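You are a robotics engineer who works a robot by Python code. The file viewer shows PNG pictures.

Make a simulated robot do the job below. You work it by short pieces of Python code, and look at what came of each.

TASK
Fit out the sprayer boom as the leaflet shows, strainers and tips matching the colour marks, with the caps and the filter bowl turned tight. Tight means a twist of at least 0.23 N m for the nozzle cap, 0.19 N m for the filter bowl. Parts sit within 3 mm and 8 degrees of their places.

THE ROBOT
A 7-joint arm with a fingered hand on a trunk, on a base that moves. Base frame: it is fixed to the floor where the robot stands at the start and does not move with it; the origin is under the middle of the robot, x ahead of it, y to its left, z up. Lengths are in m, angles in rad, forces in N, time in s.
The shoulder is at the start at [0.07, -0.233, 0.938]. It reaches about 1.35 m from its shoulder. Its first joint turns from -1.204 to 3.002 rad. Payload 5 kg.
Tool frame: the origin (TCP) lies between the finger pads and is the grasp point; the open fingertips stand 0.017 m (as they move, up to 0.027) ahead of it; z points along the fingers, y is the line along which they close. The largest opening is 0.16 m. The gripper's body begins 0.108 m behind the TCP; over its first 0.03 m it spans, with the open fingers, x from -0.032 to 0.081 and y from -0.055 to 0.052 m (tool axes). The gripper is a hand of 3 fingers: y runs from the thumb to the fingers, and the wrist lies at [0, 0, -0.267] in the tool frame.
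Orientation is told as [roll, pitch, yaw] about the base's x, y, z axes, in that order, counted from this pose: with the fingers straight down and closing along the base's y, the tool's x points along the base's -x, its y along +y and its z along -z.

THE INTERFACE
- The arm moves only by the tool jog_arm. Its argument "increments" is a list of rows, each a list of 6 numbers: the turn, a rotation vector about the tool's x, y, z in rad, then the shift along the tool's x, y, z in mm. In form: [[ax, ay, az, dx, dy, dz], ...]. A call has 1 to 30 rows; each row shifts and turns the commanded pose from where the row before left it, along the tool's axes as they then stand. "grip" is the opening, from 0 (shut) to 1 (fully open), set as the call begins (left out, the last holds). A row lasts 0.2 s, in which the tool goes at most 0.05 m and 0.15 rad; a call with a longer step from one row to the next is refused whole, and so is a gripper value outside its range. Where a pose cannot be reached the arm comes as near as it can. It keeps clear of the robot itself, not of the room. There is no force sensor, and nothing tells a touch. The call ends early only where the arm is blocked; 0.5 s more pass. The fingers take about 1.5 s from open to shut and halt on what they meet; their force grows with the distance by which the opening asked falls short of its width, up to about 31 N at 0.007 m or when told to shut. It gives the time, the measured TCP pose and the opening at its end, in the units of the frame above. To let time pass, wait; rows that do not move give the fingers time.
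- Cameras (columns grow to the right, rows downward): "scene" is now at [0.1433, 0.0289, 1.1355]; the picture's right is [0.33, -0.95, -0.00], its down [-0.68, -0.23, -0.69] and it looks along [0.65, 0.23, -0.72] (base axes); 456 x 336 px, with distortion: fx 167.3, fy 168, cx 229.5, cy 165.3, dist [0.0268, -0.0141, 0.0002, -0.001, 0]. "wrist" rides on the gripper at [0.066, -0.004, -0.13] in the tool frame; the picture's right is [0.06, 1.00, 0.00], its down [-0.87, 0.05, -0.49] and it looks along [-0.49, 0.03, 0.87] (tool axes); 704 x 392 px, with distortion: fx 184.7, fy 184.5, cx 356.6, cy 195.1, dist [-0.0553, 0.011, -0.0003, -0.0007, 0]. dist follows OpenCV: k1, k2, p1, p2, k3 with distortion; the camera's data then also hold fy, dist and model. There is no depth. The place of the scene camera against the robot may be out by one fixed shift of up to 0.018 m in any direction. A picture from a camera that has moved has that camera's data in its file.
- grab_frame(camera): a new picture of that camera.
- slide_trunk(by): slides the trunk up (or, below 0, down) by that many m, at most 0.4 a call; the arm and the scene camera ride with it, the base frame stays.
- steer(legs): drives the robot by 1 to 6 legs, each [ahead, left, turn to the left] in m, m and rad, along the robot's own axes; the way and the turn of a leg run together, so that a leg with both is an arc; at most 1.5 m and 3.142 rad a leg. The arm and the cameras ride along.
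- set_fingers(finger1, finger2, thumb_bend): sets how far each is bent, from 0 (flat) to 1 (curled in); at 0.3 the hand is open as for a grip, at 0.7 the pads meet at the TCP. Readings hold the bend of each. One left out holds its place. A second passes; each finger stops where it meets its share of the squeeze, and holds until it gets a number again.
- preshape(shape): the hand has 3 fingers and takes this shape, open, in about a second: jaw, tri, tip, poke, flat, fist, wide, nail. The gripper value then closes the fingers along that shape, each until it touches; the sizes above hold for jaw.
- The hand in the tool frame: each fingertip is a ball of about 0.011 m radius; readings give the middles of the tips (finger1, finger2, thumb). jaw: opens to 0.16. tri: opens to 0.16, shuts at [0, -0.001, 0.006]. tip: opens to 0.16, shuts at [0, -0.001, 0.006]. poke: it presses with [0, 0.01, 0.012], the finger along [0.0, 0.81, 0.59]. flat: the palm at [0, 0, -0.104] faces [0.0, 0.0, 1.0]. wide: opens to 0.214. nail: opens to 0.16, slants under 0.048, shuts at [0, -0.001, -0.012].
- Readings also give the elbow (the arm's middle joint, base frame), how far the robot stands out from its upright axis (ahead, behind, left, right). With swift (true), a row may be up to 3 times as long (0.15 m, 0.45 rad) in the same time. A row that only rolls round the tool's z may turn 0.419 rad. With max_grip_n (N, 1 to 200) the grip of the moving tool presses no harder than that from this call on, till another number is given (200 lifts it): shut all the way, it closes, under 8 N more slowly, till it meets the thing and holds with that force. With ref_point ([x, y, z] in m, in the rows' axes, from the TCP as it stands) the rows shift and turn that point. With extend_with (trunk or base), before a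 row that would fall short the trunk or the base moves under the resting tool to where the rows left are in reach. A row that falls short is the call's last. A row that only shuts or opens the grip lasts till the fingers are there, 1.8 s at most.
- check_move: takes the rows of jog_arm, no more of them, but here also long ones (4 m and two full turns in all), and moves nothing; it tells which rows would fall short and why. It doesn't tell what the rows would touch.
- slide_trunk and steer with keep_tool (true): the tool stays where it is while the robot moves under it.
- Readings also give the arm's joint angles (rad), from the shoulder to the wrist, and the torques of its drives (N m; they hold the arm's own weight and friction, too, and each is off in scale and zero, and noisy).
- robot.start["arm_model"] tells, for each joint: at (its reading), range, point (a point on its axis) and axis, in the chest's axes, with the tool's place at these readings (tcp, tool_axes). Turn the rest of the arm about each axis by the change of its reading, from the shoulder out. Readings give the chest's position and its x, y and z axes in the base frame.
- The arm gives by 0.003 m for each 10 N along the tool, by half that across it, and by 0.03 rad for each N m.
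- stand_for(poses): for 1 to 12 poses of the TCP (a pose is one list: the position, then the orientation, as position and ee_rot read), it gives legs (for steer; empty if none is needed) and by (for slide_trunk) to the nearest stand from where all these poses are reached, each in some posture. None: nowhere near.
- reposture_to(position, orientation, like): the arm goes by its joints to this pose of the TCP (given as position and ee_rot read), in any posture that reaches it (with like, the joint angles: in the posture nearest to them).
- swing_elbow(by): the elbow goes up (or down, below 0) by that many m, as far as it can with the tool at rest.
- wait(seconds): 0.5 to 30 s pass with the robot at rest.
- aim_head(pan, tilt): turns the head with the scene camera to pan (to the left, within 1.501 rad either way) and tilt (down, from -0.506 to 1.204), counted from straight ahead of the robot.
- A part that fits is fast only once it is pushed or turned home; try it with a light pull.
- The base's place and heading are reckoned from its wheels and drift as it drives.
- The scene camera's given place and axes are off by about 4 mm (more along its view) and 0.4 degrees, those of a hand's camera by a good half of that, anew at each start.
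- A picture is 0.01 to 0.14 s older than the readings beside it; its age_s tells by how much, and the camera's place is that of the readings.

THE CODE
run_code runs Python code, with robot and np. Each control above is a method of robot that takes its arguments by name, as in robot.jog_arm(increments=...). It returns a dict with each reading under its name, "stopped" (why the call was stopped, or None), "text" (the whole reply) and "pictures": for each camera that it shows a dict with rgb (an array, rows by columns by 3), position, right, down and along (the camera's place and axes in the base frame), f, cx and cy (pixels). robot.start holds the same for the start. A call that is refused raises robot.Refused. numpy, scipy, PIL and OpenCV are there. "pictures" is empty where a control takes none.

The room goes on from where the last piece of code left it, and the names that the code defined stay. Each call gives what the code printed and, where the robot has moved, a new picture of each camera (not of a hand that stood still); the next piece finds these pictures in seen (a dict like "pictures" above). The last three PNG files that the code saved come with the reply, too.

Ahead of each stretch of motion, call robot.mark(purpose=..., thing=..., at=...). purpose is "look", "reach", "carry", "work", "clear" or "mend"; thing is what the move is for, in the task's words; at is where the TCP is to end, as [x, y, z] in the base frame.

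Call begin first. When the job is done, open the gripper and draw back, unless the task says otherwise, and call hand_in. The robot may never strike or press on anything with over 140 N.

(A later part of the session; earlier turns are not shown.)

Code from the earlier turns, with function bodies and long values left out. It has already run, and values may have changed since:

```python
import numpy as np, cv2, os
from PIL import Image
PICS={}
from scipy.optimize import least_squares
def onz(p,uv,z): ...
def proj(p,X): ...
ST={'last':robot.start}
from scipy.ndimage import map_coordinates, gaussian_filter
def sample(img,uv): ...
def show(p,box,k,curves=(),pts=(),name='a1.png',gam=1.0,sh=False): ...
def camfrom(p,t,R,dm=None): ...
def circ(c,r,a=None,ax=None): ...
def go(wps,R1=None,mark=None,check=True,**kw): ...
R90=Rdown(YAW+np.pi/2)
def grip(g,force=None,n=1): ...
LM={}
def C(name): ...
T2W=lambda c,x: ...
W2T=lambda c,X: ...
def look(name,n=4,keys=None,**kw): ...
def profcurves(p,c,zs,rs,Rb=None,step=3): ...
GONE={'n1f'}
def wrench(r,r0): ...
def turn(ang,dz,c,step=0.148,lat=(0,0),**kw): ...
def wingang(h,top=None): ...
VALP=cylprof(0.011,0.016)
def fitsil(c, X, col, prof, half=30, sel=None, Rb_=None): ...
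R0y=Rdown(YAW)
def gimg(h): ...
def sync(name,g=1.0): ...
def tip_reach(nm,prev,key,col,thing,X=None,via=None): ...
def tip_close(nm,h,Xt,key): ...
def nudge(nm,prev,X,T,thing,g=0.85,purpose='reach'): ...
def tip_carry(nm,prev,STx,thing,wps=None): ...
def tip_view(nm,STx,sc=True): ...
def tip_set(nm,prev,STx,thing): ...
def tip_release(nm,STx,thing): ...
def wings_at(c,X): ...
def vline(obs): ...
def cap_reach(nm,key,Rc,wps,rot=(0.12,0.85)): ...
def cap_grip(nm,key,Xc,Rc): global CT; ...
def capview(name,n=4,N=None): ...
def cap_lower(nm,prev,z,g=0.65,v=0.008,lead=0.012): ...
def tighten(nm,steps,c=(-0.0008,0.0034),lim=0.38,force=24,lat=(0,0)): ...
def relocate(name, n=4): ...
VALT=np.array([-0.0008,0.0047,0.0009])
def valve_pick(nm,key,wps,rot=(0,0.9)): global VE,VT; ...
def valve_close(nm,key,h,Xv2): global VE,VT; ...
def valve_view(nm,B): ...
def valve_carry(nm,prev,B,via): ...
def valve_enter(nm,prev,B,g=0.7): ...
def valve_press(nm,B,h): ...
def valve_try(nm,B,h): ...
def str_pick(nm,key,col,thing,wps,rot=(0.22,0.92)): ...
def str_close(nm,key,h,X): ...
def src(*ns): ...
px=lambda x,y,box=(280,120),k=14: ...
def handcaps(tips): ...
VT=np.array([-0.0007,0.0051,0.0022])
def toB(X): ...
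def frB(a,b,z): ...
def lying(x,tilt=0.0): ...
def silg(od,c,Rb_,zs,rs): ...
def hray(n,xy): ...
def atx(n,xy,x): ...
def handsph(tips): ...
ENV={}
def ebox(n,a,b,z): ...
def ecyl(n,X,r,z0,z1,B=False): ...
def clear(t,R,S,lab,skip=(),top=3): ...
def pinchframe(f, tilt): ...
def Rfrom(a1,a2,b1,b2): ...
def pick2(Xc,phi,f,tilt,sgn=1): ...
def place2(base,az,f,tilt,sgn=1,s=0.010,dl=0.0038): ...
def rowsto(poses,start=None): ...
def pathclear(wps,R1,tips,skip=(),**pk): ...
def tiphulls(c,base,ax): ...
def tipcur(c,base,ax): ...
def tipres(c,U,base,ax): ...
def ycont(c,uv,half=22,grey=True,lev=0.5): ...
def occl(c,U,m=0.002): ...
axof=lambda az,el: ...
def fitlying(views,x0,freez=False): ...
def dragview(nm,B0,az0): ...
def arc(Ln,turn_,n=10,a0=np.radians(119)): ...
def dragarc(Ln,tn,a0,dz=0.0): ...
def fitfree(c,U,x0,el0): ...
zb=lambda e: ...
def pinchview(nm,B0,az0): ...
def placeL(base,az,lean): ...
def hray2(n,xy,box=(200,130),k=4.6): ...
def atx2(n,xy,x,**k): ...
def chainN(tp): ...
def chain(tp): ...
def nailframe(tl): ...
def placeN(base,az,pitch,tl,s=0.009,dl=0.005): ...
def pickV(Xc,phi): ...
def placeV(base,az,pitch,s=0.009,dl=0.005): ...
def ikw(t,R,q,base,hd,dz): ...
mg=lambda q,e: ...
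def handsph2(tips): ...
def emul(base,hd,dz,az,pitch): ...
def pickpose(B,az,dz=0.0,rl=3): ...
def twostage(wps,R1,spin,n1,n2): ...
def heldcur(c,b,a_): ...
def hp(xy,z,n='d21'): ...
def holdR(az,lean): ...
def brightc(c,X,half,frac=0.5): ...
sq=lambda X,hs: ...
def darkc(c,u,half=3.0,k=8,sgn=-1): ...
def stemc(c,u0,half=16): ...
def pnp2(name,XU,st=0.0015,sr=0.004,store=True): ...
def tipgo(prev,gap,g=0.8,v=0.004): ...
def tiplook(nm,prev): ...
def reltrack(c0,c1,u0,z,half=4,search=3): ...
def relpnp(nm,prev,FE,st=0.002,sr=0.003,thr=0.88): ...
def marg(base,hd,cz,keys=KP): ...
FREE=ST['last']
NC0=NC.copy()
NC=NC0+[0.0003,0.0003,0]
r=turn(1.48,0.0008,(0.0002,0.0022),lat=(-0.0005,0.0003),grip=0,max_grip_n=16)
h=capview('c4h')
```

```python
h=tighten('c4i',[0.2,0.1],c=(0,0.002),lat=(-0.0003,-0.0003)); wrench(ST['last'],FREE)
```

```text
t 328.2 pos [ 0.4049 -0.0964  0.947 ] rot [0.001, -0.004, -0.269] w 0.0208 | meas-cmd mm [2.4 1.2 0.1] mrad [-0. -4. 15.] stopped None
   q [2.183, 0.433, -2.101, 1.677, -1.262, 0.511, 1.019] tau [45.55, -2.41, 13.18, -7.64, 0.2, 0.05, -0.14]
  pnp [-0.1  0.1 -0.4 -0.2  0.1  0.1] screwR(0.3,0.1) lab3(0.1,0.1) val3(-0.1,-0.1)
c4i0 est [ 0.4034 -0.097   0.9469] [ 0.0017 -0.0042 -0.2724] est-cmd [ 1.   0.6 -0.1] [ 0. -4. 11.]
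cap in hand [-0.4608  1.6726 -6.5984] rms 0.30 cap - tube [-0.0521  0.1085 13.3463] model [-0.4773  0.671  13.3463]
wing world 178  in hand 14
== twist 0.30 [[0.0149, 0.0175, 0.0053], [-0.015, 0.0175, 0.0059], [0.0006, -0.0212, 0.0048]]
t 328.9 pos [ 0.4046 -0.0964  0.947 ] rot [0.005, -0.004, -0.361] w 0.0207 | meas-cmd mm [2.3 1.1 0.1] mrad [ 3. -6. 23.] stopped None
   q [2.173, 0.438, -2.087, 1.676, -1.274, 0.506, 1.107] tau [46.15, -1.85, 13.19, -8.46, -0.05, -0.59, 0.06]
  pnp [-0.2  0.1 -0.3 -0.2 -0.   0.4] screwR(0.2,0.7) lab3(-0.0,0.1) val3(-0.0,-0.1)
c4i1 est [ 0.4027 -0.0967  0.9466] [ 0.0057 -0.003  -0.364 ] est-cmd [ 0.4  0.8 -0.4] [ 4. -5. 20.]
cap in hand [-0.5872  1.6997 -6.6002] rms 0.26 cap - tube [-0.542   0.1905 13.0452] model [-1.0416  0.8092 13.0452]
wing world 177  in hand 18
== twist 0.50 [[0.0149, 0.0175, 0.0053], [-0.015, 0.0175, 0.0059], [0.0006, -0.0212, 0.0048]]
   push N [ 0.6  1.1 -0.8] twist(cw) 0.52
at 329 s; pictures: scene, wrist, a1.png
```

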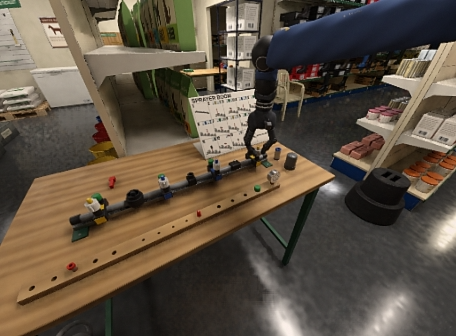

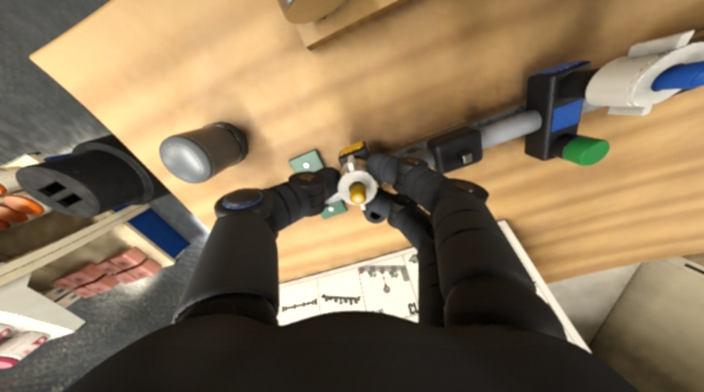

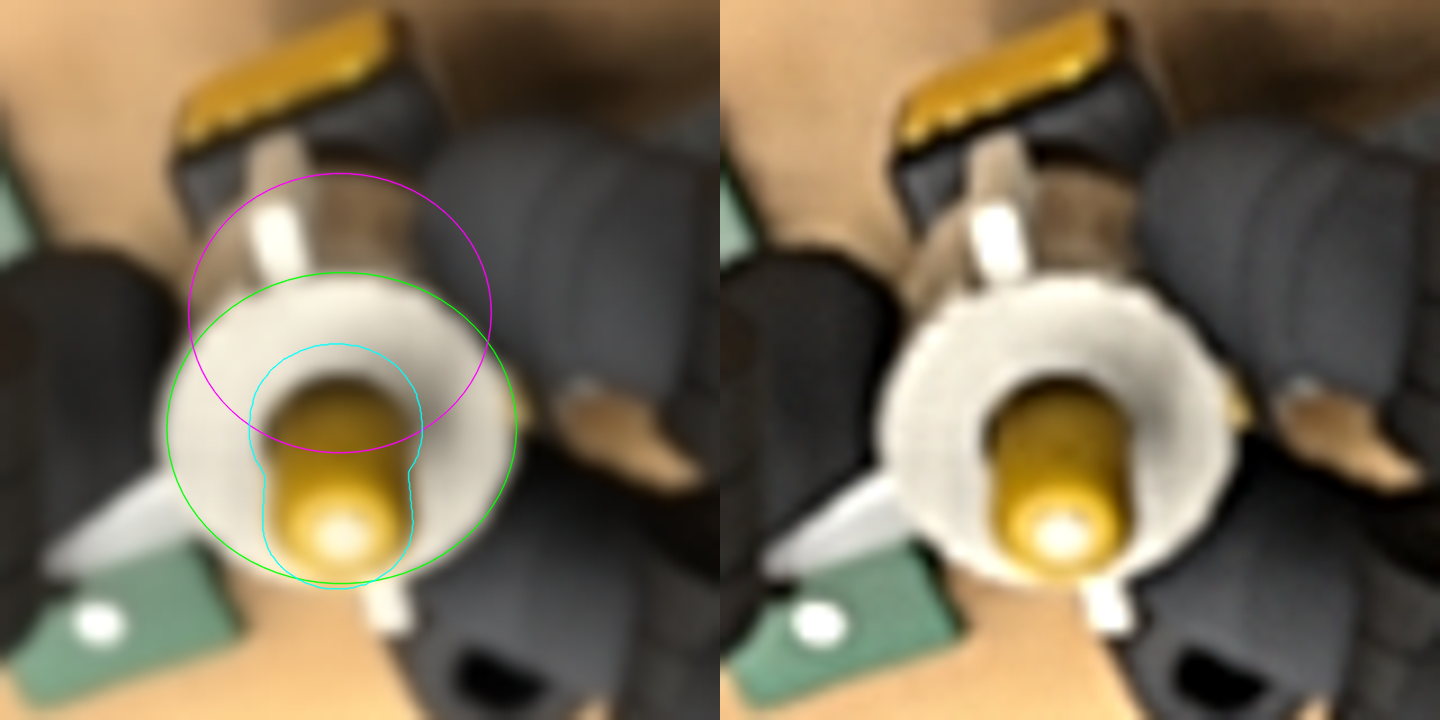

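```python
ecyl('cap4',NC0,0.0147,0.928,0.955); ebox('wing4',(-0.048,-0.006),(-0.005,0.005),(0.93,0.955))
pc,Rc=ST['cmd']
robot.mark(purpose='clear',thing='nozzle cap',at=[float(x) for x in pc+[0,0,0.07]])
r=grip(0.3)
X=LM['g4'][0]+[0,0,0.008]; tgt=X-R90@VALT+[0,0,0.028]
wps=[pc+[0,0,0.075],tgt+[0.03,-0.02,0.095],tgt+[0,0,0.05]]
for g_,tp in [(0.3,r['fingertips']),(0.2,[[0.015,0.027,0.006],[-0.015,0.027,0.006],[0,-0.028,0.005]])]:
    pathclear(wps+[tgt],R90,tp,v=0.04,w=0.145,rad=0.03,rot=(0.2,0.9))
S,lab=handsph2([[0.015,0.025,0.006],[-0.015,0.025,0.006],[0,-0.026,0.005]]); print(clear(X-R90@VALT,R90,S,lab,top=5))
```

```text
t 330.0 pos [ 0.4048 -0.0964  0.9467] rot [0.004, -0.003, -0.379] w 0.0497 | meas-cmd mm [ 2.5  1.1 -0.2] mrad [ 3. -4.  5.] stopped None
   q [2.173, 0.438, -2.086, 1.676, -1.276, 0.504, 1.122] tau [46.35, -2.04, 13.6, -7.19, -0.2, -0.22, -0.42]
   tips [[0.015, 0.0354, 0.0061], [-0.0148, 0.0334, 0.0053], [-0.0004, -0.0362, 0.005]] [0.58, 0.58, 0.58]
path rows 22 min clearance [(7.1, 0, 'wing4', 'f2ball'), (7.1, 0, 'wing4', 'f2ball')]
path rows 22 min clearance [(0.7, 0, 'wing4', 'f2ball'), (0.7, 0, 'wing4', 'f2ball')]
[(np.float64(1.1), 'rail', 'f1ball'), (np.float64(3.3), 'g4', 'f2ball'), (np.float64(21.1), 'table', 'f1ball'), (np.float64(26.5), 'gauge', 'f1ball'), (np.float64(76.4), 'vblock', 'thPIP')]
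at 330 s; pictures: scene, wrist
```

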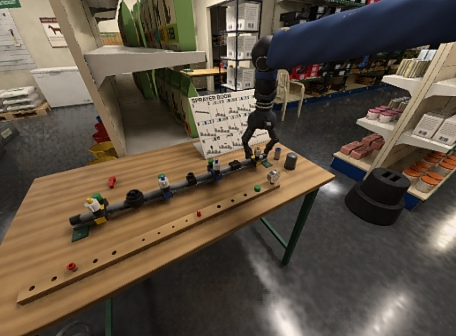

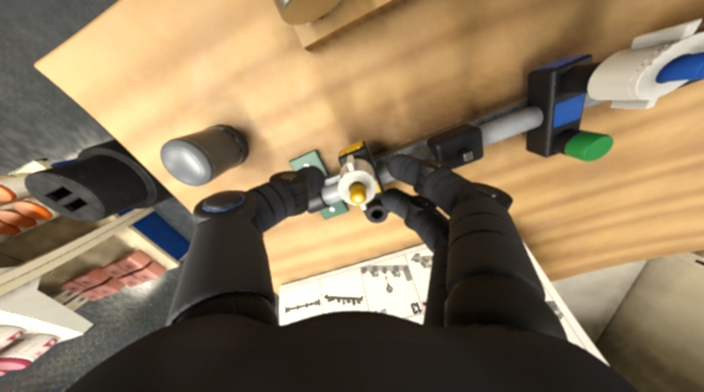

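```python
nm='v4'; key='g4'
r=go(wps+[tgt],R90,mark=('reach','green valve'),v=0.04,w=0.145,rad=0.03,rot=(0.2,0.9))
h=look(nm+'a',4); Xv,U,e=fitsil(h,X,'gr',VALP); print(Xv,e,X,VALT)
show(h,(325,130,395,200),10,profcurves(h,Xv-[0,0,0.016],*VALP),gam=0.8)
```

```text
t 335.0 pos [ 0.273  -0.0108  0.9152] rot [0.0, 0.001, 1.656] w 0.0496 | meas-cmd mm [ 3.5  1.7 -0.9] mrad [-1. -0.  0.] stopped None
   q [2.339, 0.456, -2.21, 2.093, -1.021, 0.463, -0.543] tau [37.63, -3.6, 11.0, -7.46, -0.19, -0.1, -0.48]
  pnp [-0.  -0.9 -0.2 -0.1 -0.   0. ] g4(0.0,-0.1)
v4a est [ 0.2714 -0.0118  0.9143] [0.0003 0.0014 1.6531] est-cmd [ 1.9  0.7 -1.8] [-1.  0. -3.]
[ 0.2647 -0.012   0.8872] 0.22545490187087572 [ 0.2647 -0.0121  0.8872] [-0.0008  0.0047  0.0009]
at 335 s; pictures: scene, wrist, a1.png
```

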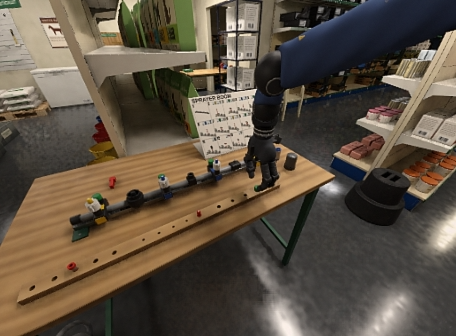

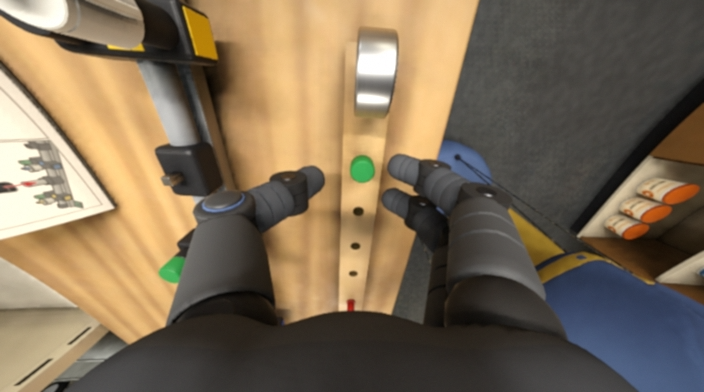

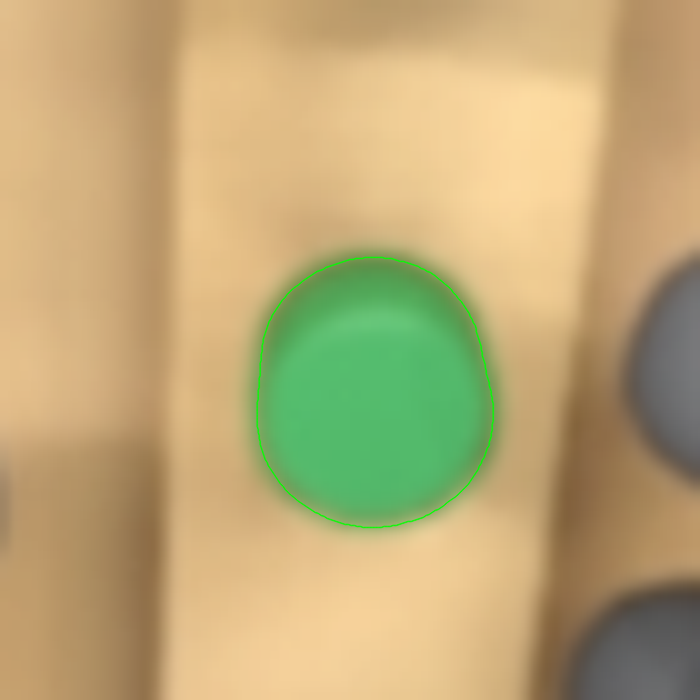

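```python
sync(nm+'a',0.7); tgt=Xv-R90@VALT
r=go([tgt+[0,0,0.012],tgt],R90,mark=('reach','green valve'),grip=0.17,v=0.012,rad=0.01)
h=look(nm+'b',4); Xv2,U,e=fitsil(h,Xv,'gr',VALP); d=W2T(h,Xv2); print(Xv2,e,'in hand',d*1000)
show(h,(325,150,395,220),10,profcurves(h,Xv2-[0,0,0.016],*VALP),gam=0.8)
if np.abs(d-VALT)[:2].max()<0.0015 and abs(d[2]-VALT[2])<0.0016: h=valve_close(nm,key,h,Xv2); print(VT)
else: print('NOT CLOSED')
```

```text
t 336.2 pos [ 0.271  -0.011   0.8862] rot [0.002, 0.001, 1.656] w 0.0234 | meas-cmd mm [ 1.5  1.4 -1.9] mrad [-1.  2.  0.] stopped None
   q [2.306, 0.452, -2.227, 2.105, -1.0, 0.417, -0.531] tau [39.14, -2.37, 11.18, -7.05, -0.12, -0.5, -0.45]
  pnp [ 0.1 -0.  -0.  -0.  -0.   0. ] g4(-0.0,-0.0)
v4b est [ 0.2689 -0.0114  0.8864] [0.0019 0.0013 1.6535] est-cmd [-0.6  1.  -1.7] [-1.  2. -2.]
[ 0.2647 -0.0121  0.8872] 0.4643333443896003 in hand [ 0.3623  4.2001 -0.7573]
NOT CLOSED
at 336 s; pictures: scene, wrist, a1.png
```

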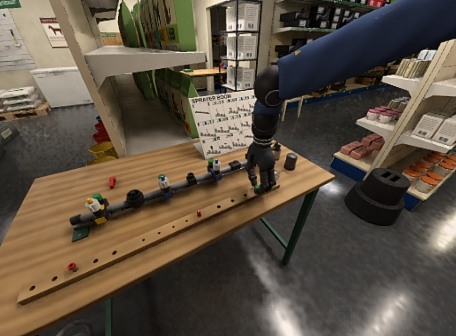

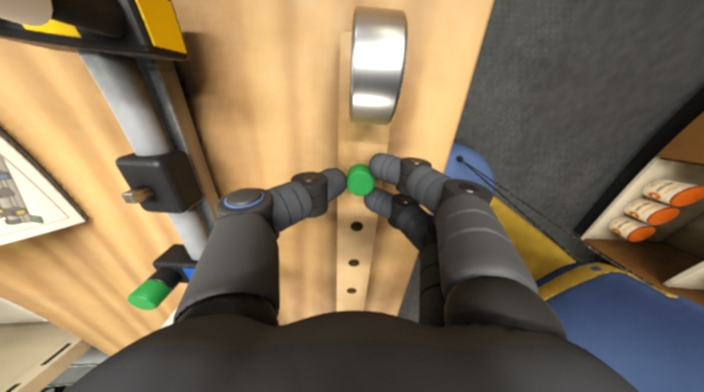

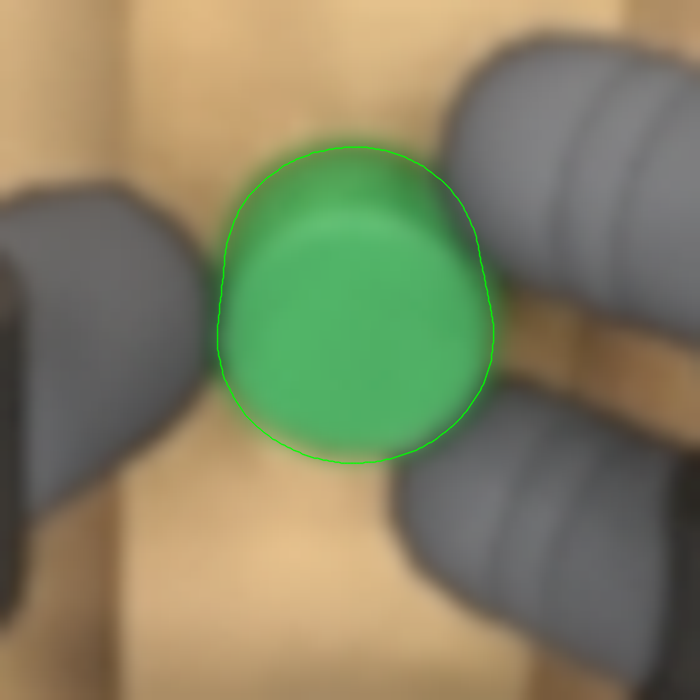

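```python
h=valve_close(nm,key,h,Xv2); print(VT); ENV.pop('g4',None)
Xs,U,e=fitsil(h,T2W(h,VT),'gr',VALP); print(W2T(h,Xs),e)
```

```text
t 337.3 pos [ 0.271  -0.0109  0.8866] rot [0.0, 0.001, 1.656] w 0.0181 | meas-cmd mm [ 1.5  1.5 -1.5] mrad [-1. -0.  0.] stopped None
   q [2.306, 0.452, -2.225, 2.105, -1.0, 0.415, -0.531] tau [38.6, -3.4, 11.03, -7.11, -0.31, -0.18, -0.45]
   tips [[0.0143, 0.0185, 0.0051], [-0.0151, 0.017, 0.0052], [0.0001, -0.0167, 0.003]] [0.67, 0.67, 0.66]
v4c no landmarks
v4c est [ 0.2688 -0.0112  0.8869] [0.0003 0.0011 1.6537] est-cmd [-0.7  1.1 -1.2] [-1.  0. -2.]
[-0.0008  0.0046 -0.0008]
[ 0.0005  0.0043 -0.0008] 0.8240263159754474
at 337 s; pictures: scene, wrist, a1.png
```

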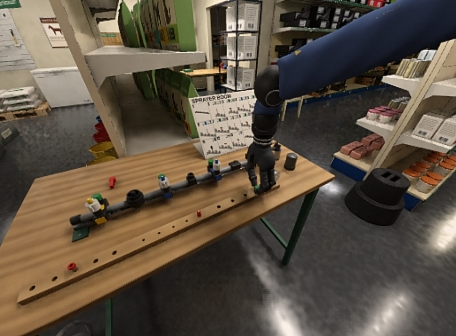

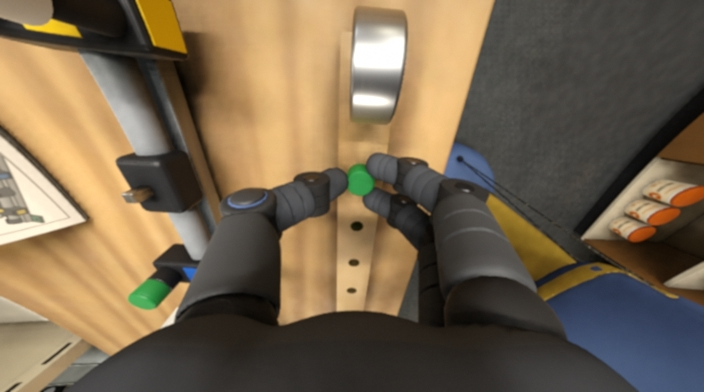

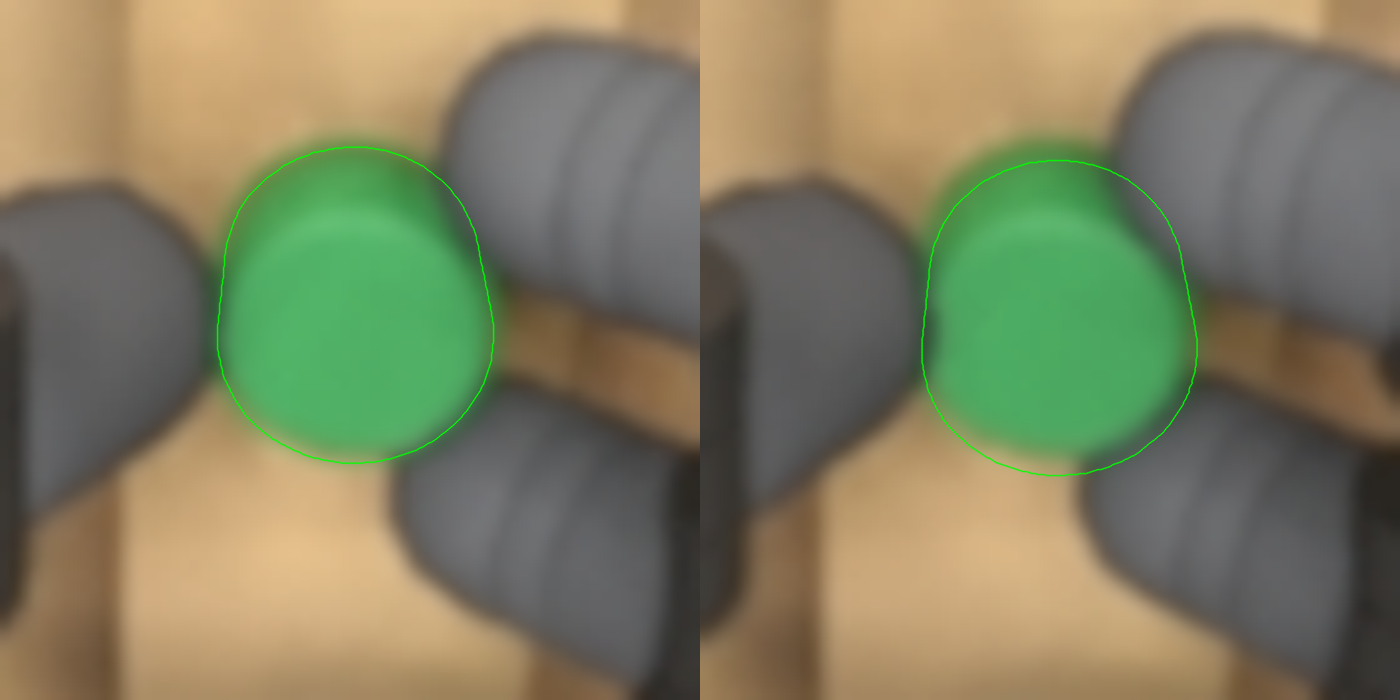

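```python
VT=np.array([0.0002,0.0045,-0.0006]); VE=VT+[0,0,0.028]
B=LM['n4b'][0].copy(); GONE.add('n4b')
tgt=B+[0,0,0.005]-R0y@VE; via=np.array([-0.005,0.04,0.06]); pc=ST['cmd'][0]
pathclear([pc+[0,0,0.11],tgt+via,tgt+[0,0,0.04],tgt],R0y,ST['last']['fingertips'],skip=[('f','rail'),('t','rail')],v=0.035,w=0.145,rad=0.04,rot=(0.12,0.75))
h=valve_carry('v4d','v4c',B,via); FREE=ST['last']; print(FREE['fingertips'])
Xs,U,e=fitsil(h,T2W(h,VT),'gr',VALP); print(W2T(h,Xs),e)
```

```text
path rows 19 min clearance [(12.1, 17, 'wing4', 'f1ball'), (12.1, 18, 'wing4', 'f1ball')]
t 341.5 pos [ 0.4603 -0.0963  0.9494] rot [-0.001, -0.002, 0.092] w 0.0172 | meas-cmd mm [ 0.1 -0.5  0.8] mrad [-1. -2.  7.] stopped None
   q [2.182, 0.325, -2.178, 1.522, -1.213, 0.585, 0.606] tau [49.37, 0.48, 12.68, -8.43, -0.11, -0.23, -0.43]
  pnp [ 0.5  0.8 -0.3 -1.3 -0.2 -0.9] gp(-0.3,-0.1) screwR(-0.1,-0.0) lab3(0.5,0.0) val3(0.1,0.1)
v4d est [ 0.4596 -0.0959  0.949 ] [-0.003  -0.0015  0.0888] est-cmd [-0.5 -0.1  0.4] [-3. -2.  4.]
stem end - socket [-0.5184 -0.1916  5.4038] head base 17.40374244764309
[[0.0152, 0.0172, 0.0045], [-0.0151, 0.017, 0.0052], [0.0001, -0.0167, 0.003]]
[ 0.002   0.0038 -0.0006] 1.301256174287543
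at 341 s; pictures: scene, wrist, a1.png
```

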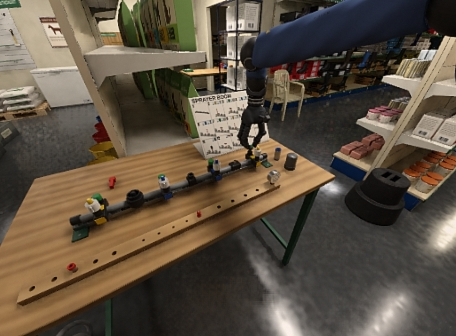

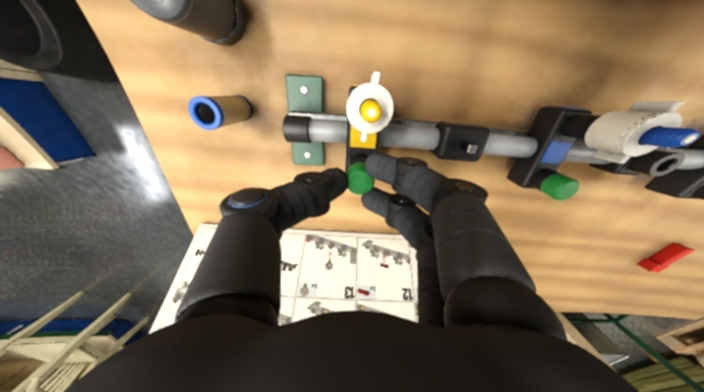

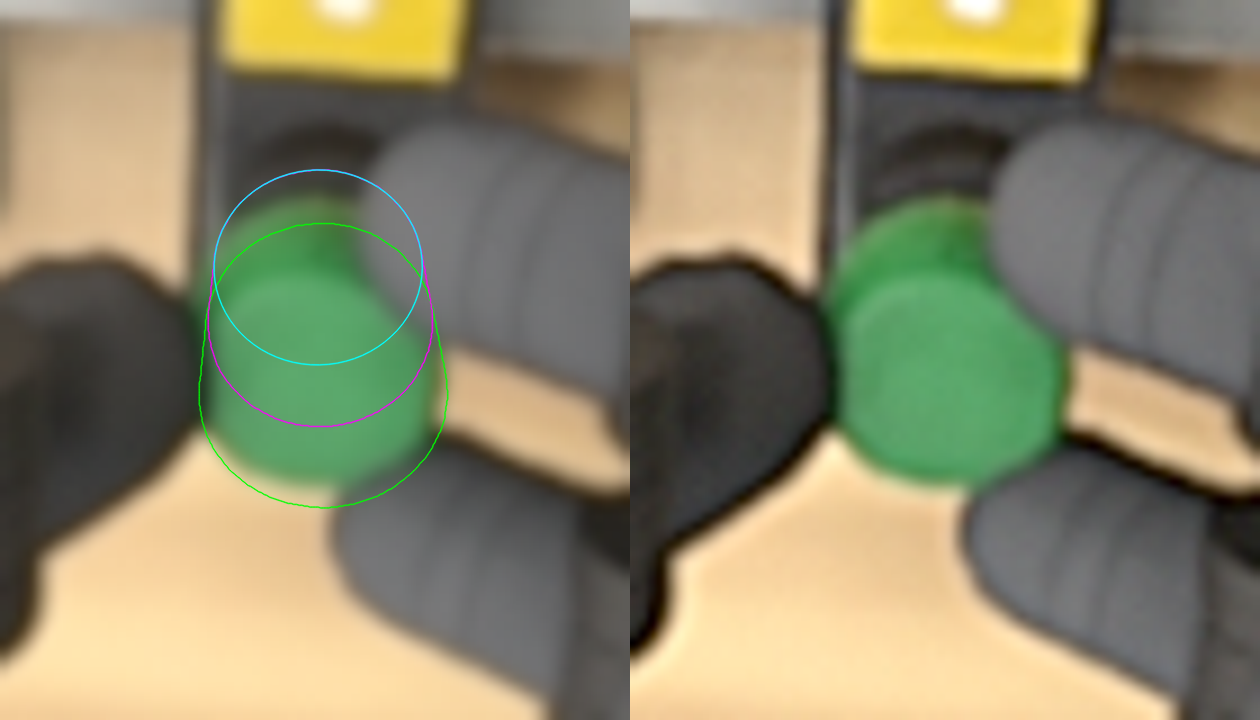

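```python
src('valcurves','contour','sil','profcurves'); print(VALP)
ims=[]
for nm_,vt in [('v3d',np.array([-0.0007,0.0051,0.0022])),('v4d',np.array([-0.0007,0.0051,0.0022])),('v4d',np.array([0.0002,0.0042,0.002])),('v4c',np.array([0.0002,0.0042,0.002]))]:
    c=C(nm_); X=T2W(c,vt)
    ims.append(show(c,(338,155,382,203),8,[proj(c,circ(X,0.0105)),proj(c,circ(X-[0,0,0.016],0.0105))],name=None,gam=0.7,sh=True))
    print(nm_,PICS[nm_]['r']['fingertips'])
Image.fromarray(np.hstack(ims)).save('a1.png')
for nm_ in ['v3c','v3d','v3e','v4b','v4c','v4d']:
    c=C(nm_); g=c['rgb'].astype(float); g=g[...,1]-0.5*(g[...,0]+g[...,2])
    col=g[155:205,357:362].mean(1); y=np.arange(155,205); mx=np.median(col[20:32]); 
    yy=np.linspace(155,204,981); cc_=np.interp(yy,y,col); m=cc_>0.5*mx; print(nm_,'green from',yy[m].min().round(2),'to',yy[m].max().round(2))
```

```text
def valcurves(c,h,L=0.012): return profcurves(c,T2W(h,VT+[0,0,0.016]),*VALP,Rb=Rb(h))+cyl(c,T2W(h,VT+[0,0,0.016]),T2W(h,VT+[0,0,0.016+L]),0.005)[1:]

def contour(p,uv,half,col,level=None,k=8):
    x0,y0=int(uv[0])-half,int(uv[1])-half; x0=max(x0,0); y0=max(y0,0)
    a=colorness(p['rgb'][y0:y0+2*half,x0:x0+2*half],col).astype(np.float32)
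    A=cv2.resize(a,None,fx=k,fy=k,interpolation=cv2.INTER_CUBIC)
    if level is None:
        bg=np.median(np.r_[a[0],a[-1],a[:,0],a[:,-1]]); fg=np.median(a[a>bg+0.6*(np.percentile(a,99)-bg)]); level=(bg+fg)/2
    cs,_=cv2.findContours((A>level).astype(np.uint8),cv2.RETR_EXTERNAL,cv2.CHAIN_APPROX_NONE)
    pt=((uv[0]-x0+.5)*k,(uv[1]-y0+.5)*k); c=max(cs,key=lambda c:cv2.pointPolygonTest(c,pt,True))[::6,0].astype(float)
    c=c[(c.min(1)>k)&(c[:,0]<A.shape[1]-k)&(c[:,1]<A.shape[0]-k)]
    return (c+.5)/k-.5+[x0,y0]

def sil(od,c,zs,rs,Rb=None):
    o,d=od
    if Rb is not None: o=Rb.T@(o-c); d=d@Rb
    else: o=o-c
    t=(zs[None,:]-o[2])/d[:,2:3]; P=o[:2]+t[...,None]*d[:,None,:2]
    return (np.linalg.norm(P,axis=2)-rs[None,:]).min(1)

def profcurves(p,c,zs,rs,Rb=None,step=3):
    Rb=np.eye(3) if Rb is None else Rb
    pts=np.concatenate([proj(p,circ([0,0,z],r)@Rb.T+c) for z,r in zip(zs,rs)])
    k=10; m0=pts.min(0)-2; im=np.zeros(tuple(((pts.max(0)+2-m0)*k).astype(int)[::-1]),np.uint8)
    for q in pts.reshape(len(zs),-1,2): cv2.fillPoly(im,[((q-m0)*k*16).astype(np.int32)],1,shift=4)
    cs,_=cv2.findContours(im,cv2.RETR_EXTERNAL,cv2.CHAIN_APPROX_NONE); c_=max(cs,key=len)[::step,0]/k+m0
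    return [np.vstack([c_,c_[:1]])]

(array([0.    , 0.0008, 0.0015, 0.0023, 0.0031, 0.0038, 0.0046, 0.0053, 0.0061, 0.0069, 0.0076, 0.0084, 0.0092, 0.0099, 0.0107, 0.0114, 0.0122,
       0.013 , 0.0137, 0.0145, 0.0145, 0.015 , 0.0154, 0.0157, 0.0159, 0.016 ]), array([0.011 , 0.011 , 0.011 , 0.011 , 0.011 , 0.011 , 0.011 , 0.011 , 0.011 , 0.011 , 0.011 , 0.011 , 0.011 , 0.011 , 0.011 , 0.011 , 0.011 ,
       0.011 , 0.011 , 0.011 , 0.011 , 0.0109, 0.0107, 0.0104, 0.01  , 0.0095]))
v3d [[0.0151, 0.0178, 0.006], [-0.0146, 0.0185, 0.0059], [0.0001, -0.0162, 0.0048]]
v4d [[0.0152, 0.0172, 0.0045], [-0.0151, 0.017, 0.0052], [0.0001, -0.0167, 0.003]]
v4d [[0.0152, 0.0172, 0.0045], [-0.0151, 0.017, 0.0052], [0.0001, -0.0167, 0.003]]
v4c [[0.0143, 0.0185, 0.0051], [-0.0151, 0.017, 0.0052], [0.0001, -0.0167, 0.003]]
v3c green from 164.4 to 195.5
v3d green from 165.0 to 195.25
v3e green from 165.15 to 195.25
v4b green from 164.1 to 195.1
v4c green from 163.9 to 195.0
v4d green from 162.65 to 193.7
at 341 s; pictures: a1.png
```

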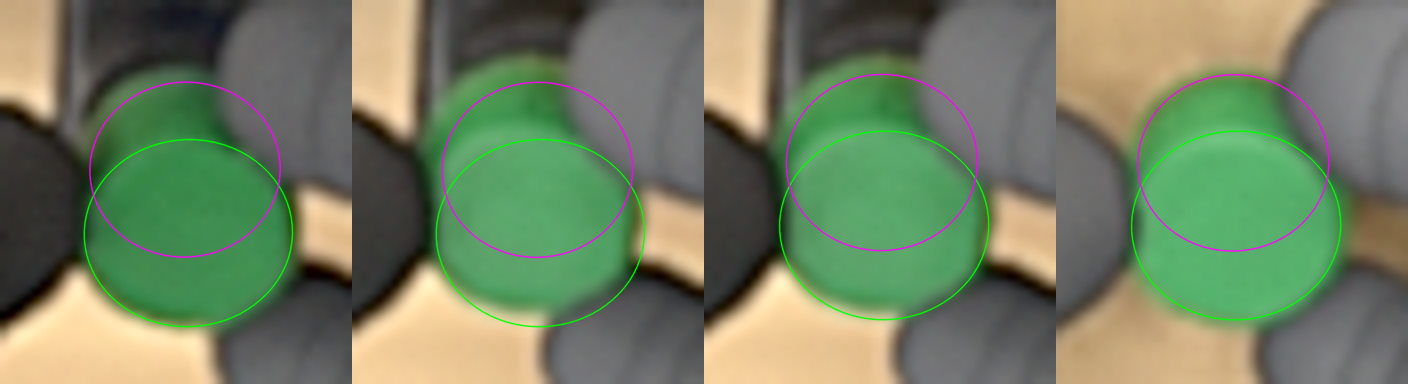

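```python
ims=[]
for nm_ in ['v3d','v4b','v4c','v4d']:
    c=C(nm_); a=c['rgb'].astype(float)
    g=(a[...,1]-0.5*(a[...,0]+a[...,2])); 
    G=np.clip(g*4+20,0,255).astype(np.uint8); L=np.clip((a[...,1]-a[170:190,352:368,1].mean())*3+128,0,255).astype(np.uint8)
    ims.append(np.vstack([show(np.dstack([G]*3),(338,155,382,203),8,name=None),show(np.dstack([L]*3),(338,155,382,203),8,name=None)]))
Image.fromarray(np.hstack(ims)).save('a1.png')
```

```text
at 341 s; pictures: a1.png
```

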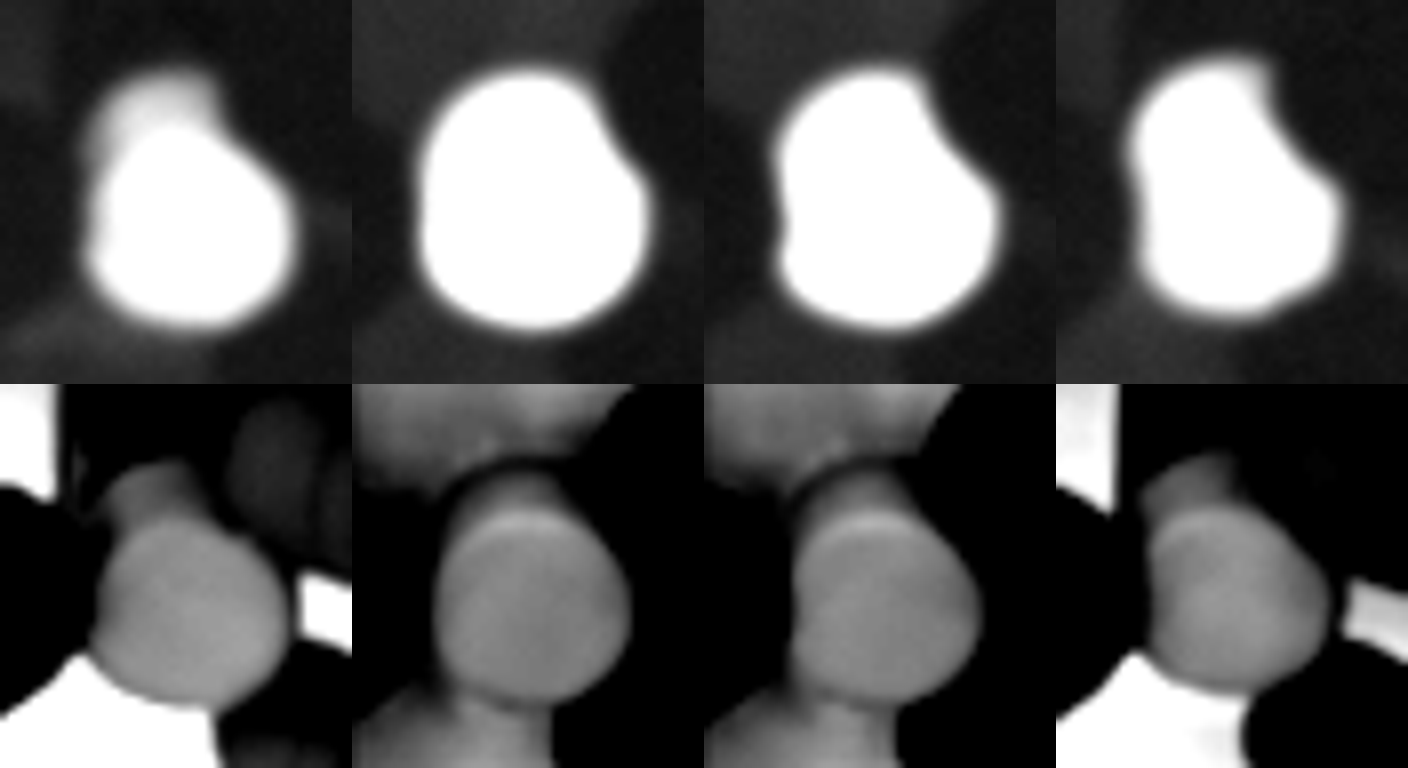

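```python
def toolcam(c):
    return camfrom(c,np.zeros(3),np.eye(3))
def arcfit(c,cen,r,arcs,img,rng=2.5):
    tc=toolcam(c); cen=np.array(cen,float); a=np.radians(np.concatenate([np.arange(x,y+1,4) for x,y in arcs]))
    for it in range(4):
        U=proj(tc,circ(cen,r,a)); T=proj(tc,circ(cen,r,a+0.01))-U; N=np.stack([T[:,1],-T[:,0]],1); N/=np.linalg.norm(N,axis=1)[:,None]
        N*=np.sign(((U-proj(tc,cen))*N).sum(1))[:,None]
        s=np.arange(-rng,rng+.01,0.1); prof=np.array([sample(img,U+N*x) for x in s]).T; d=-np.gradient(gaussian_filter(prof,(0,3)),axis=1); d=np.clip(d,0,None)**3
        off=(d*s).sum(1)/d.sum(1); E=U+N*off[:,None]
        X=np.array([onz(tc,u,cen[2]) for u in E])[:,:2]
        so=least_squares(lambda x:(np.linalg.norm(X-x,axis=1)-r)*1000,cen[:2],x_scale=0.001,loss='soft_l1',f_scale=0.2); cen[:2]=so.x
    return cen,E,np.std(so.fun)
ims=[]
for nm_ in ['v3c','v3d','v4b','v4c','v4d']:
    c=C(nm_); a=c['rgb'].astype(float); g=(a[...,1]-0.5*(a[...,0]+a[...,2]))
    z0=0.0
    ct,E1,e1=arcfit(c,[0.0005,0.0043,z0],0.0108,[(175,235),(84,96)],g); cb,E2,e2=arcfit(c,[0.0005,0.0043,z0+0.016],0.011,[(-75,0)],g)
    print(nm_,'top',np.round(ct*1000,2),'base',np.round(cb*1000,2),'diff',np.round((cb-ct)*1000,2),round(e1,2),round(e2,2))
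    tc=toolcam(c); ims.append(show(c,(340,157,380,201),7,[proj(tc,circ(ct,0.0108)),proj(tc,circ(cb,0.011))],[E1,E2],name=None,gam=0.7))
Image.fromarray(np.hstack(ims)).save('a1.png')
```

```text
v3c top [0.55 4.9  0.  ] base [ 0.15  4.8  16.  ] diff [-0.4  -0.11 16.  ] 0.09 0.03
v3d top [1.14 4.63 0.  ] base [ 0.68  4.79 16.  ] diff [-0.46  0.16 16.  ] 0.11 0.12
v4b top [0.91 4.16 0.  ] base [ 0.4   4.12 16.  ] diff [-0.51 -0.04 16.  ] 0.14 0.03
v4c top [1.02 4.01 0.  ] base [ 0.53  4.06 16.  ] diff [-0.49  0.04 16.  ] 0.15 0.04
v4d top [2.39 3.52 0.  ] base [ 1.94  3.87 16.  ] diff [-0.45  0.35 16.  ] 0.13 0.03
at 341 s; pictures: a1.png
```

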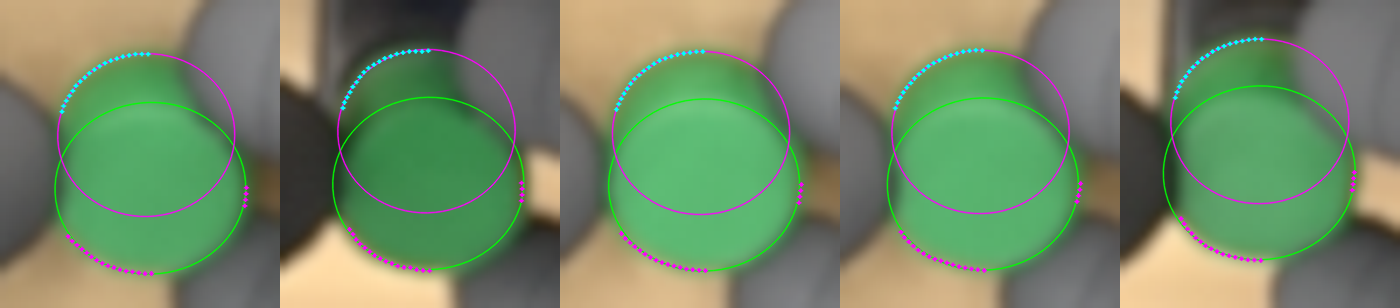

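```python
VT=np.array([0.0009,0.0040,0.002]); VE=VT+[0.0001,0.0004,0.028]
h=C('v4d'); print((T2W(h,VE)-B)*1000)
h=sync('v4d',0.8); tgt=B+[0,0,-0.0055]-R0y@VE
r=go([tgt+[0,0,0.0075],tgt],R0y,mark=('work','green valve'),v=0.002,rad=0.001,rot=(0,0.3)); w=wrench(r,FREE); print(r['fingertips'])
h=valve_view('v4e',B)
def valfit(nm_):
    c=C(nm_); a=c['rgb'].astype(float); g=(a[...,1]-0.5*(a[...,0]+a[...,2]))
    ct,E1,e1=arcfit(c,[0.001,0.0043,0],0.0108,[(175,235),(84,96)],g); cb,E2,e2=arcfit(c,[0.001,0.0043,0.016],0.011,[(-75,0)],g)
    print(nm_,'top',np.round(ct*1000,2),'base',np.round(cb*1000,2),'diff',np.round((cb-ct)*1000,2),round(e1,2),round(e2,2))
valfit('v4e')
```

```text
[-1.3019 -0.3695  2.803 ]
t 342.9 pos [ 0.4614 -0.0948  0.9429] rot [-0.001, -0.002, 0.092] w 0.0172 | meas-cmd mm [0.4 0.8 2.2] mrad [-1. -2.  7.] stopped None
   q [2.173, 0.325, -2.176, 1.522, -1.21, 0.578, 0.607] tau [46.31, 0.06, 10.75, -8.19, -0.27, -0.56, -0.46]
   push N [ 1.2 -0.9 -3.7] twist(cw) -0.03
[[0.0152, 0.0172, 0.0045], [-0.015, 0.0163, 0.0054], [0.0001, -0.0167, 0.003]]
  pnp [ 0.6  0.5 -0.2 -1.3 -0.2 -0.6] gp(-0.2,-0.1) screwR(-0.2,0.1) lab3(0.4,0.1) val3(0.0,0.1)
v4e est [ 0.4606 -0.0952  0.9428] [-0.0019 -0.0019  0.0885] est-cmd [-0.3  0.4  2.1] [-2. -2.  4.]
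stem end - socket [-0.2953  0.3448 -3.4122] head base 8.588663976639266
v4e top [2.31 3.45 0.  ] base [ 2.08  3.99 16.  ] diff [-0.23  0.53 16.  ] 0.18 0.08
at 343 s; pictures: scene, wrist, a1.png
```

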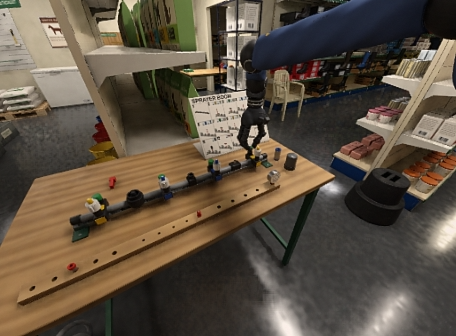

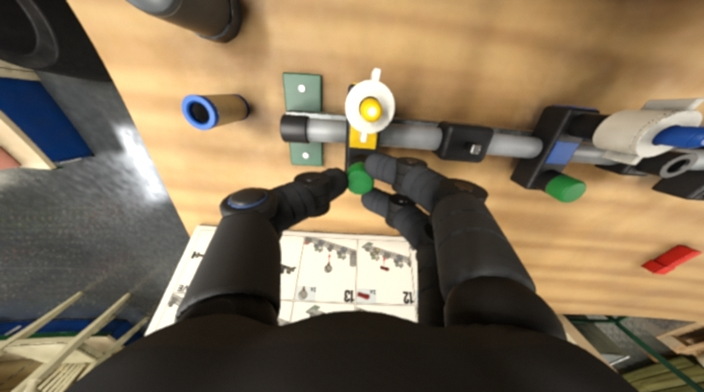

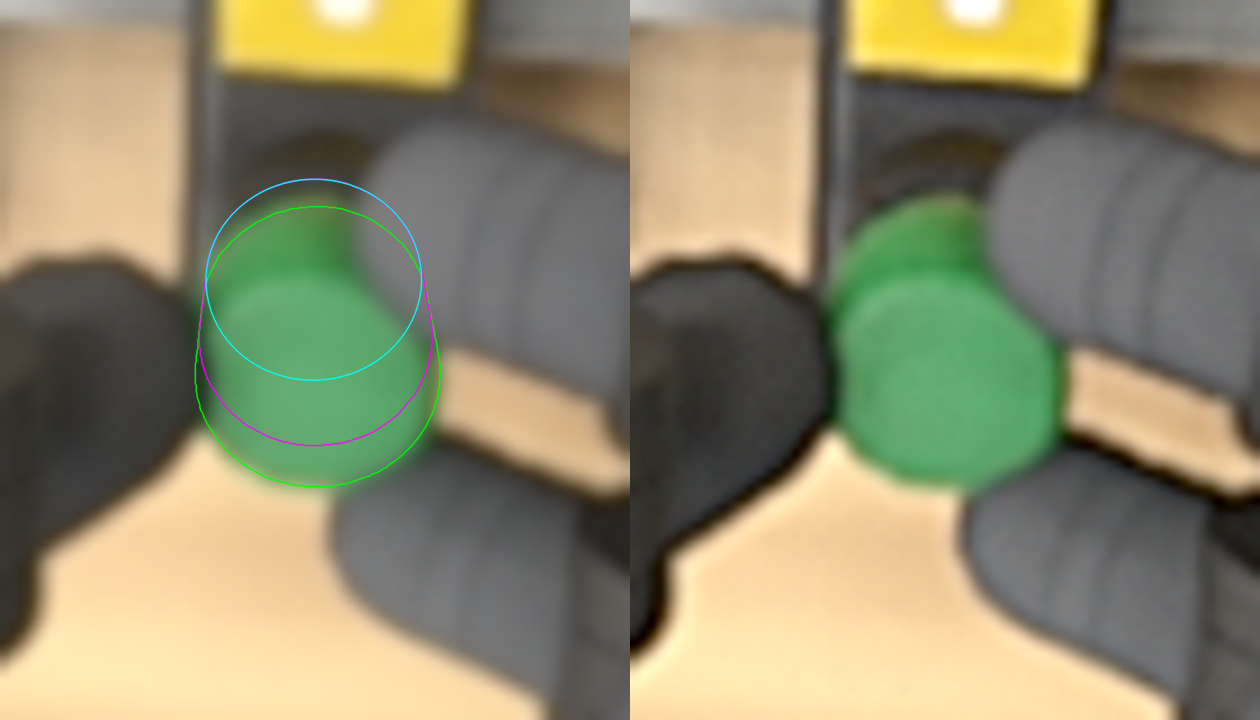

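```python
for pre,Bk in [('v1','n1b'),('v2','n2b'),('v3','n3b'),('v4','n4b')]:
    r0=None
    for nm_ in sorted(k for k in PICS if k.startswith(pre)):
        c=C(nm_); Bq=LM[Bk][0]; rr=PICS[nm_]['r']
        if np.linalg.norm((c['t']-Bq)[:2])>0.02: continue
        if r0 is None: r0=rr
        print(nm_,'TCP-B',np.round((c['t']-Bq)*1000,1),'w',rr['width'],end=''); wrench(rr,r0)
        try: valfit(nm_)
        except Exception as e: print(e)
```

```text
v1d TCP-B [-2.  -5.1 38.9] w 0.0158   push N [0. 0. 0.] twist(cw) 0.00
v1d top [0.11 4.   0.  ] base [ 0.56  4.44 16.  ] diff [ 0.45  0.44 16.  ] 0.19 0.13
v1e TCP-B [ 0.7 -6.  31.5] w 0.0158   push N [-0.   0.2 -0.4] twist(cw) 0.01
v1e top [0.11 3.89 0.  ] base [ 0.54  4.38 16.  ] diff [ 0.43  0.49 16.  ] 0.19 0.11
v1f TCP-B [-0.2 -3.9 23.8] w 0.0159   push N [ 0.2 -0.3 -2.5] twist(cw) 0.01
v1f top [0.15 4.05 0.  ] base [ 0.55  4.14 16.  ] diff [ 0.4   0.08 16.  ] 0.26 0.11
v1g TCP-B [-0.1 -3.8 17.8] w 0.0154   push N [ 2.   0.2 -8.4] twist(cw) -0.05
v1g top [0.02 4.11 0.  ] base [ 0.41  4.14 16.  ] diff [ 0.39  0.03 16.  ] 0.17 0.14
v1h TCP-B [-0.8 -4.3 15.8] w 0.0156   push N [ -0.3  -2.7 -17.3] twist(cw) 0.00
v1h top [-0.34  4.42  0.  ] base [-0.07  4.44 16.  ] diff [ 0.26  0.01 16.  ] 0.12 0.15
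v1i TCP-B [-0.9 -4.3 16.6] w 0.0156   push N [-0.6 -1.5  0.3] twist(cw) -0.11
v1i top [-0.07  4.47  0.  ] base [ 0.21  4.42 16.  ] diff [ 0.28 -0.05 16.  ] 0.18 0.08
v1j TCP-B [-0.6 -4.  17.2] w 0.0153   push N [ 1.1 -0.9  4.9] twist(cw) -0.03
v1j top [0.1  4.27 0.  ] base [ 0.51  4.4  16.  ] diff [ 0.41  0.13 16.  ] 0.17 0.08
v1k TCP-B [-0.6 -4.3 19. ] w 0.0272   push N [-0.7  0.1 -0.2] twist(cw) 0.00
v1k top [1.2  3.85 0.  ] base [ 0.77  4.21 16.  ] diff [-0.43  0.35 16.  ] 0.14 0.09
v2d TCP-B [-1.7 -5.5 34.5] w 0.0151   push N [0. 0. 0.] twist(cw) 0.00
v2d top [1.22 3.61 0.  ] base [ 1.15  4.26 16.  ] diff [-0.07  0.65 16.  ] 0.15 0.16
v2e TCP-B [ 0.2 -4.6 24.6] w 0.015   push N [ 0.  -0.6 -4. ] twist(cw) 0.06
v2e top [1.02 4.01 0.  ] base [ 0.82  4.37 16.  ] diff [-0.2   0.37 16.  ] 0.09 0.07
v2f TCP-B [ 0.5 -4.3 16.1] w 0.0151   push N [  1.3  -1.  -16.4] twist(cw) 0.08
v2f top [0.54 4.36 0.  ] base [ 0.65  4.38 16.  ] diff [ 0.11  0.01 16.  ] 0.11 0.1
v2g TCP-B [ 0.3 -4.2 17. ] w 0.0151   push N [ 0.7 -0.2  1. ] twist(cw) 0.07
v2g top [1.   4.21 0.  ] base [ 0.88  4.28 16.  ] diff [-0.13  0.07 16.  ] 0.18 0.07
v2h TCP-B [ 0.3 -4.3 18. ] w 0.0272   push N [-0.4  0.7 -1.3] twist(cw) 0.05
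v2h top [1.39 4.34 0.  ] base [ 1.03  4.44 16.  ] diff [-0.36  0.1  16.  ] 0.07 0.08
v3d TCP-B [-2.7 -4.5 36.7] w 0.0139   push N [0. 0. 0.] twist(cw) 0.00
v3d top [1.14 4.63 0.  ] base [ 0.68  4.78 16.  ] diff [-0.46  0.16 16.  ] 0.11 0.12
v3e TCP-B [-0.  -4.5 26.7] w 0.0139   push N [ 0.1  0.2 -2.9] twist(cw) -0.04
v3e top [1.02 4.63 0.  ] base [ 0.59  4.61 16.  ] diff [-0.43 -0.02 16.  ] 0.1 0.13
v3f TCP-B [ 0.1 -5.  16.1] w 0.0147   push N [  3.1   1.8 -14. ] twist(cw) -0.08
v3f top [0.4  4.84 0.  ] base [ 0.42  4.89 16.  ] diff [ 0.02  0.05 16.  ] 0.14 0.1
v3g TCP-B [ 0.2 -4.4 17. ] w 0.0144   push N [2.4 2.4 3.3] twist(cw) 0.03
v3g top [0.96 4.62 0.  ] base [ 0.79  4.64 16.  ] diff [-0.16  0.02 16.  ] 0.09 0.08
v3h TCP-B [ 1.3 -3.7 18.9] w 0.029   push N [-0.6 -0.4 -0.1] twist(cw) -0.05
v3h top [3.08 3.64 0.  ] base [ 2.4   3.55 16.  ] diff [-0.67 -0.08 16.  ] 0.11 0.05
v4d TCP-B [ 0.  -4.6 32.8] w 0.0172   push N [0. 0. 0.] twist(cw) 0.00
v4d top [2.39 3.52 0.  ] base [ 1.94  3.87 16.  ] diff [-0.45  0.35 16.  ] 0.13 0.03
v4e TCP-B [ 1.  -3.9 26.6] w 0.0172   push N [ 1.2 -0.9 -3.7] twist(cw) -0.03
v4e top [2.31 3.45 0.  ] base [ 2.08  3.99 16.  ] diff [-0.23  0.53 16.  ] 0.18 0.08
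at 343 s; pictures: none, as the robot has not moved
```

```python
pc,_=ST['cmd']
r=go([pc+[-0.0003,-0.0002,-0.005]],mark=('work','green valve'),v=0.003,grip=0,max_grip_n=25); w=wrench(r,FREE); print(r['fingertips'])
h=valve_view('v4f',B); valfit('v4f'); print((h['t']-B)*1000)
```

```text
t 343.7 pos [ 0.462  -0.0945  0.94  ] rot [0.001, -0.002, 0.092] w 0.0175 | meas-cmd mm [1.3 1.3 4.3] mrad [ 1. -2.  7.] stopped None
   q [2.168, 0.323, -2.176, 1.52, -1.208, 0.574, 0.609] tau [43.78, -0.98, 10.04, -8.14, 0.17, -0.53, -0.48]
   push N [ 2.6  0.  -6.6] twist(cw) -0.05
[[0.0156, 0.0157, 0.0051], [-0.015, 0.0163, 0.0054], [0.0008, -0.0154, 0.0035]]
  pnp [ 0.2  0.6 -0.1 -1.5 -0.1 -0.5] gp(-0.2,-0.1) screwR(-0.5,-0.0) lab3(0.4,0.0) val3(0.1,0.1)
v4f est [ 0.461  -0.0948  0.9392] [-0.0014 -0.0013  0.0886] est-cmd [0.3 1.  3.5] [-1. -1.  4.]
stem end - socket [ 0.0152  0.755  -6.9653] head base 5.035370990257748
v4f top [2.21 3.5  0.  ] base [ 2.05  3.95 16.  ] diff [-0.16  0.46 16.  ] 0.19 0.06
[ 1.3583 -3.5019 23.042 ]
at 344 s; pictures: scene, wrist, a1.png
```

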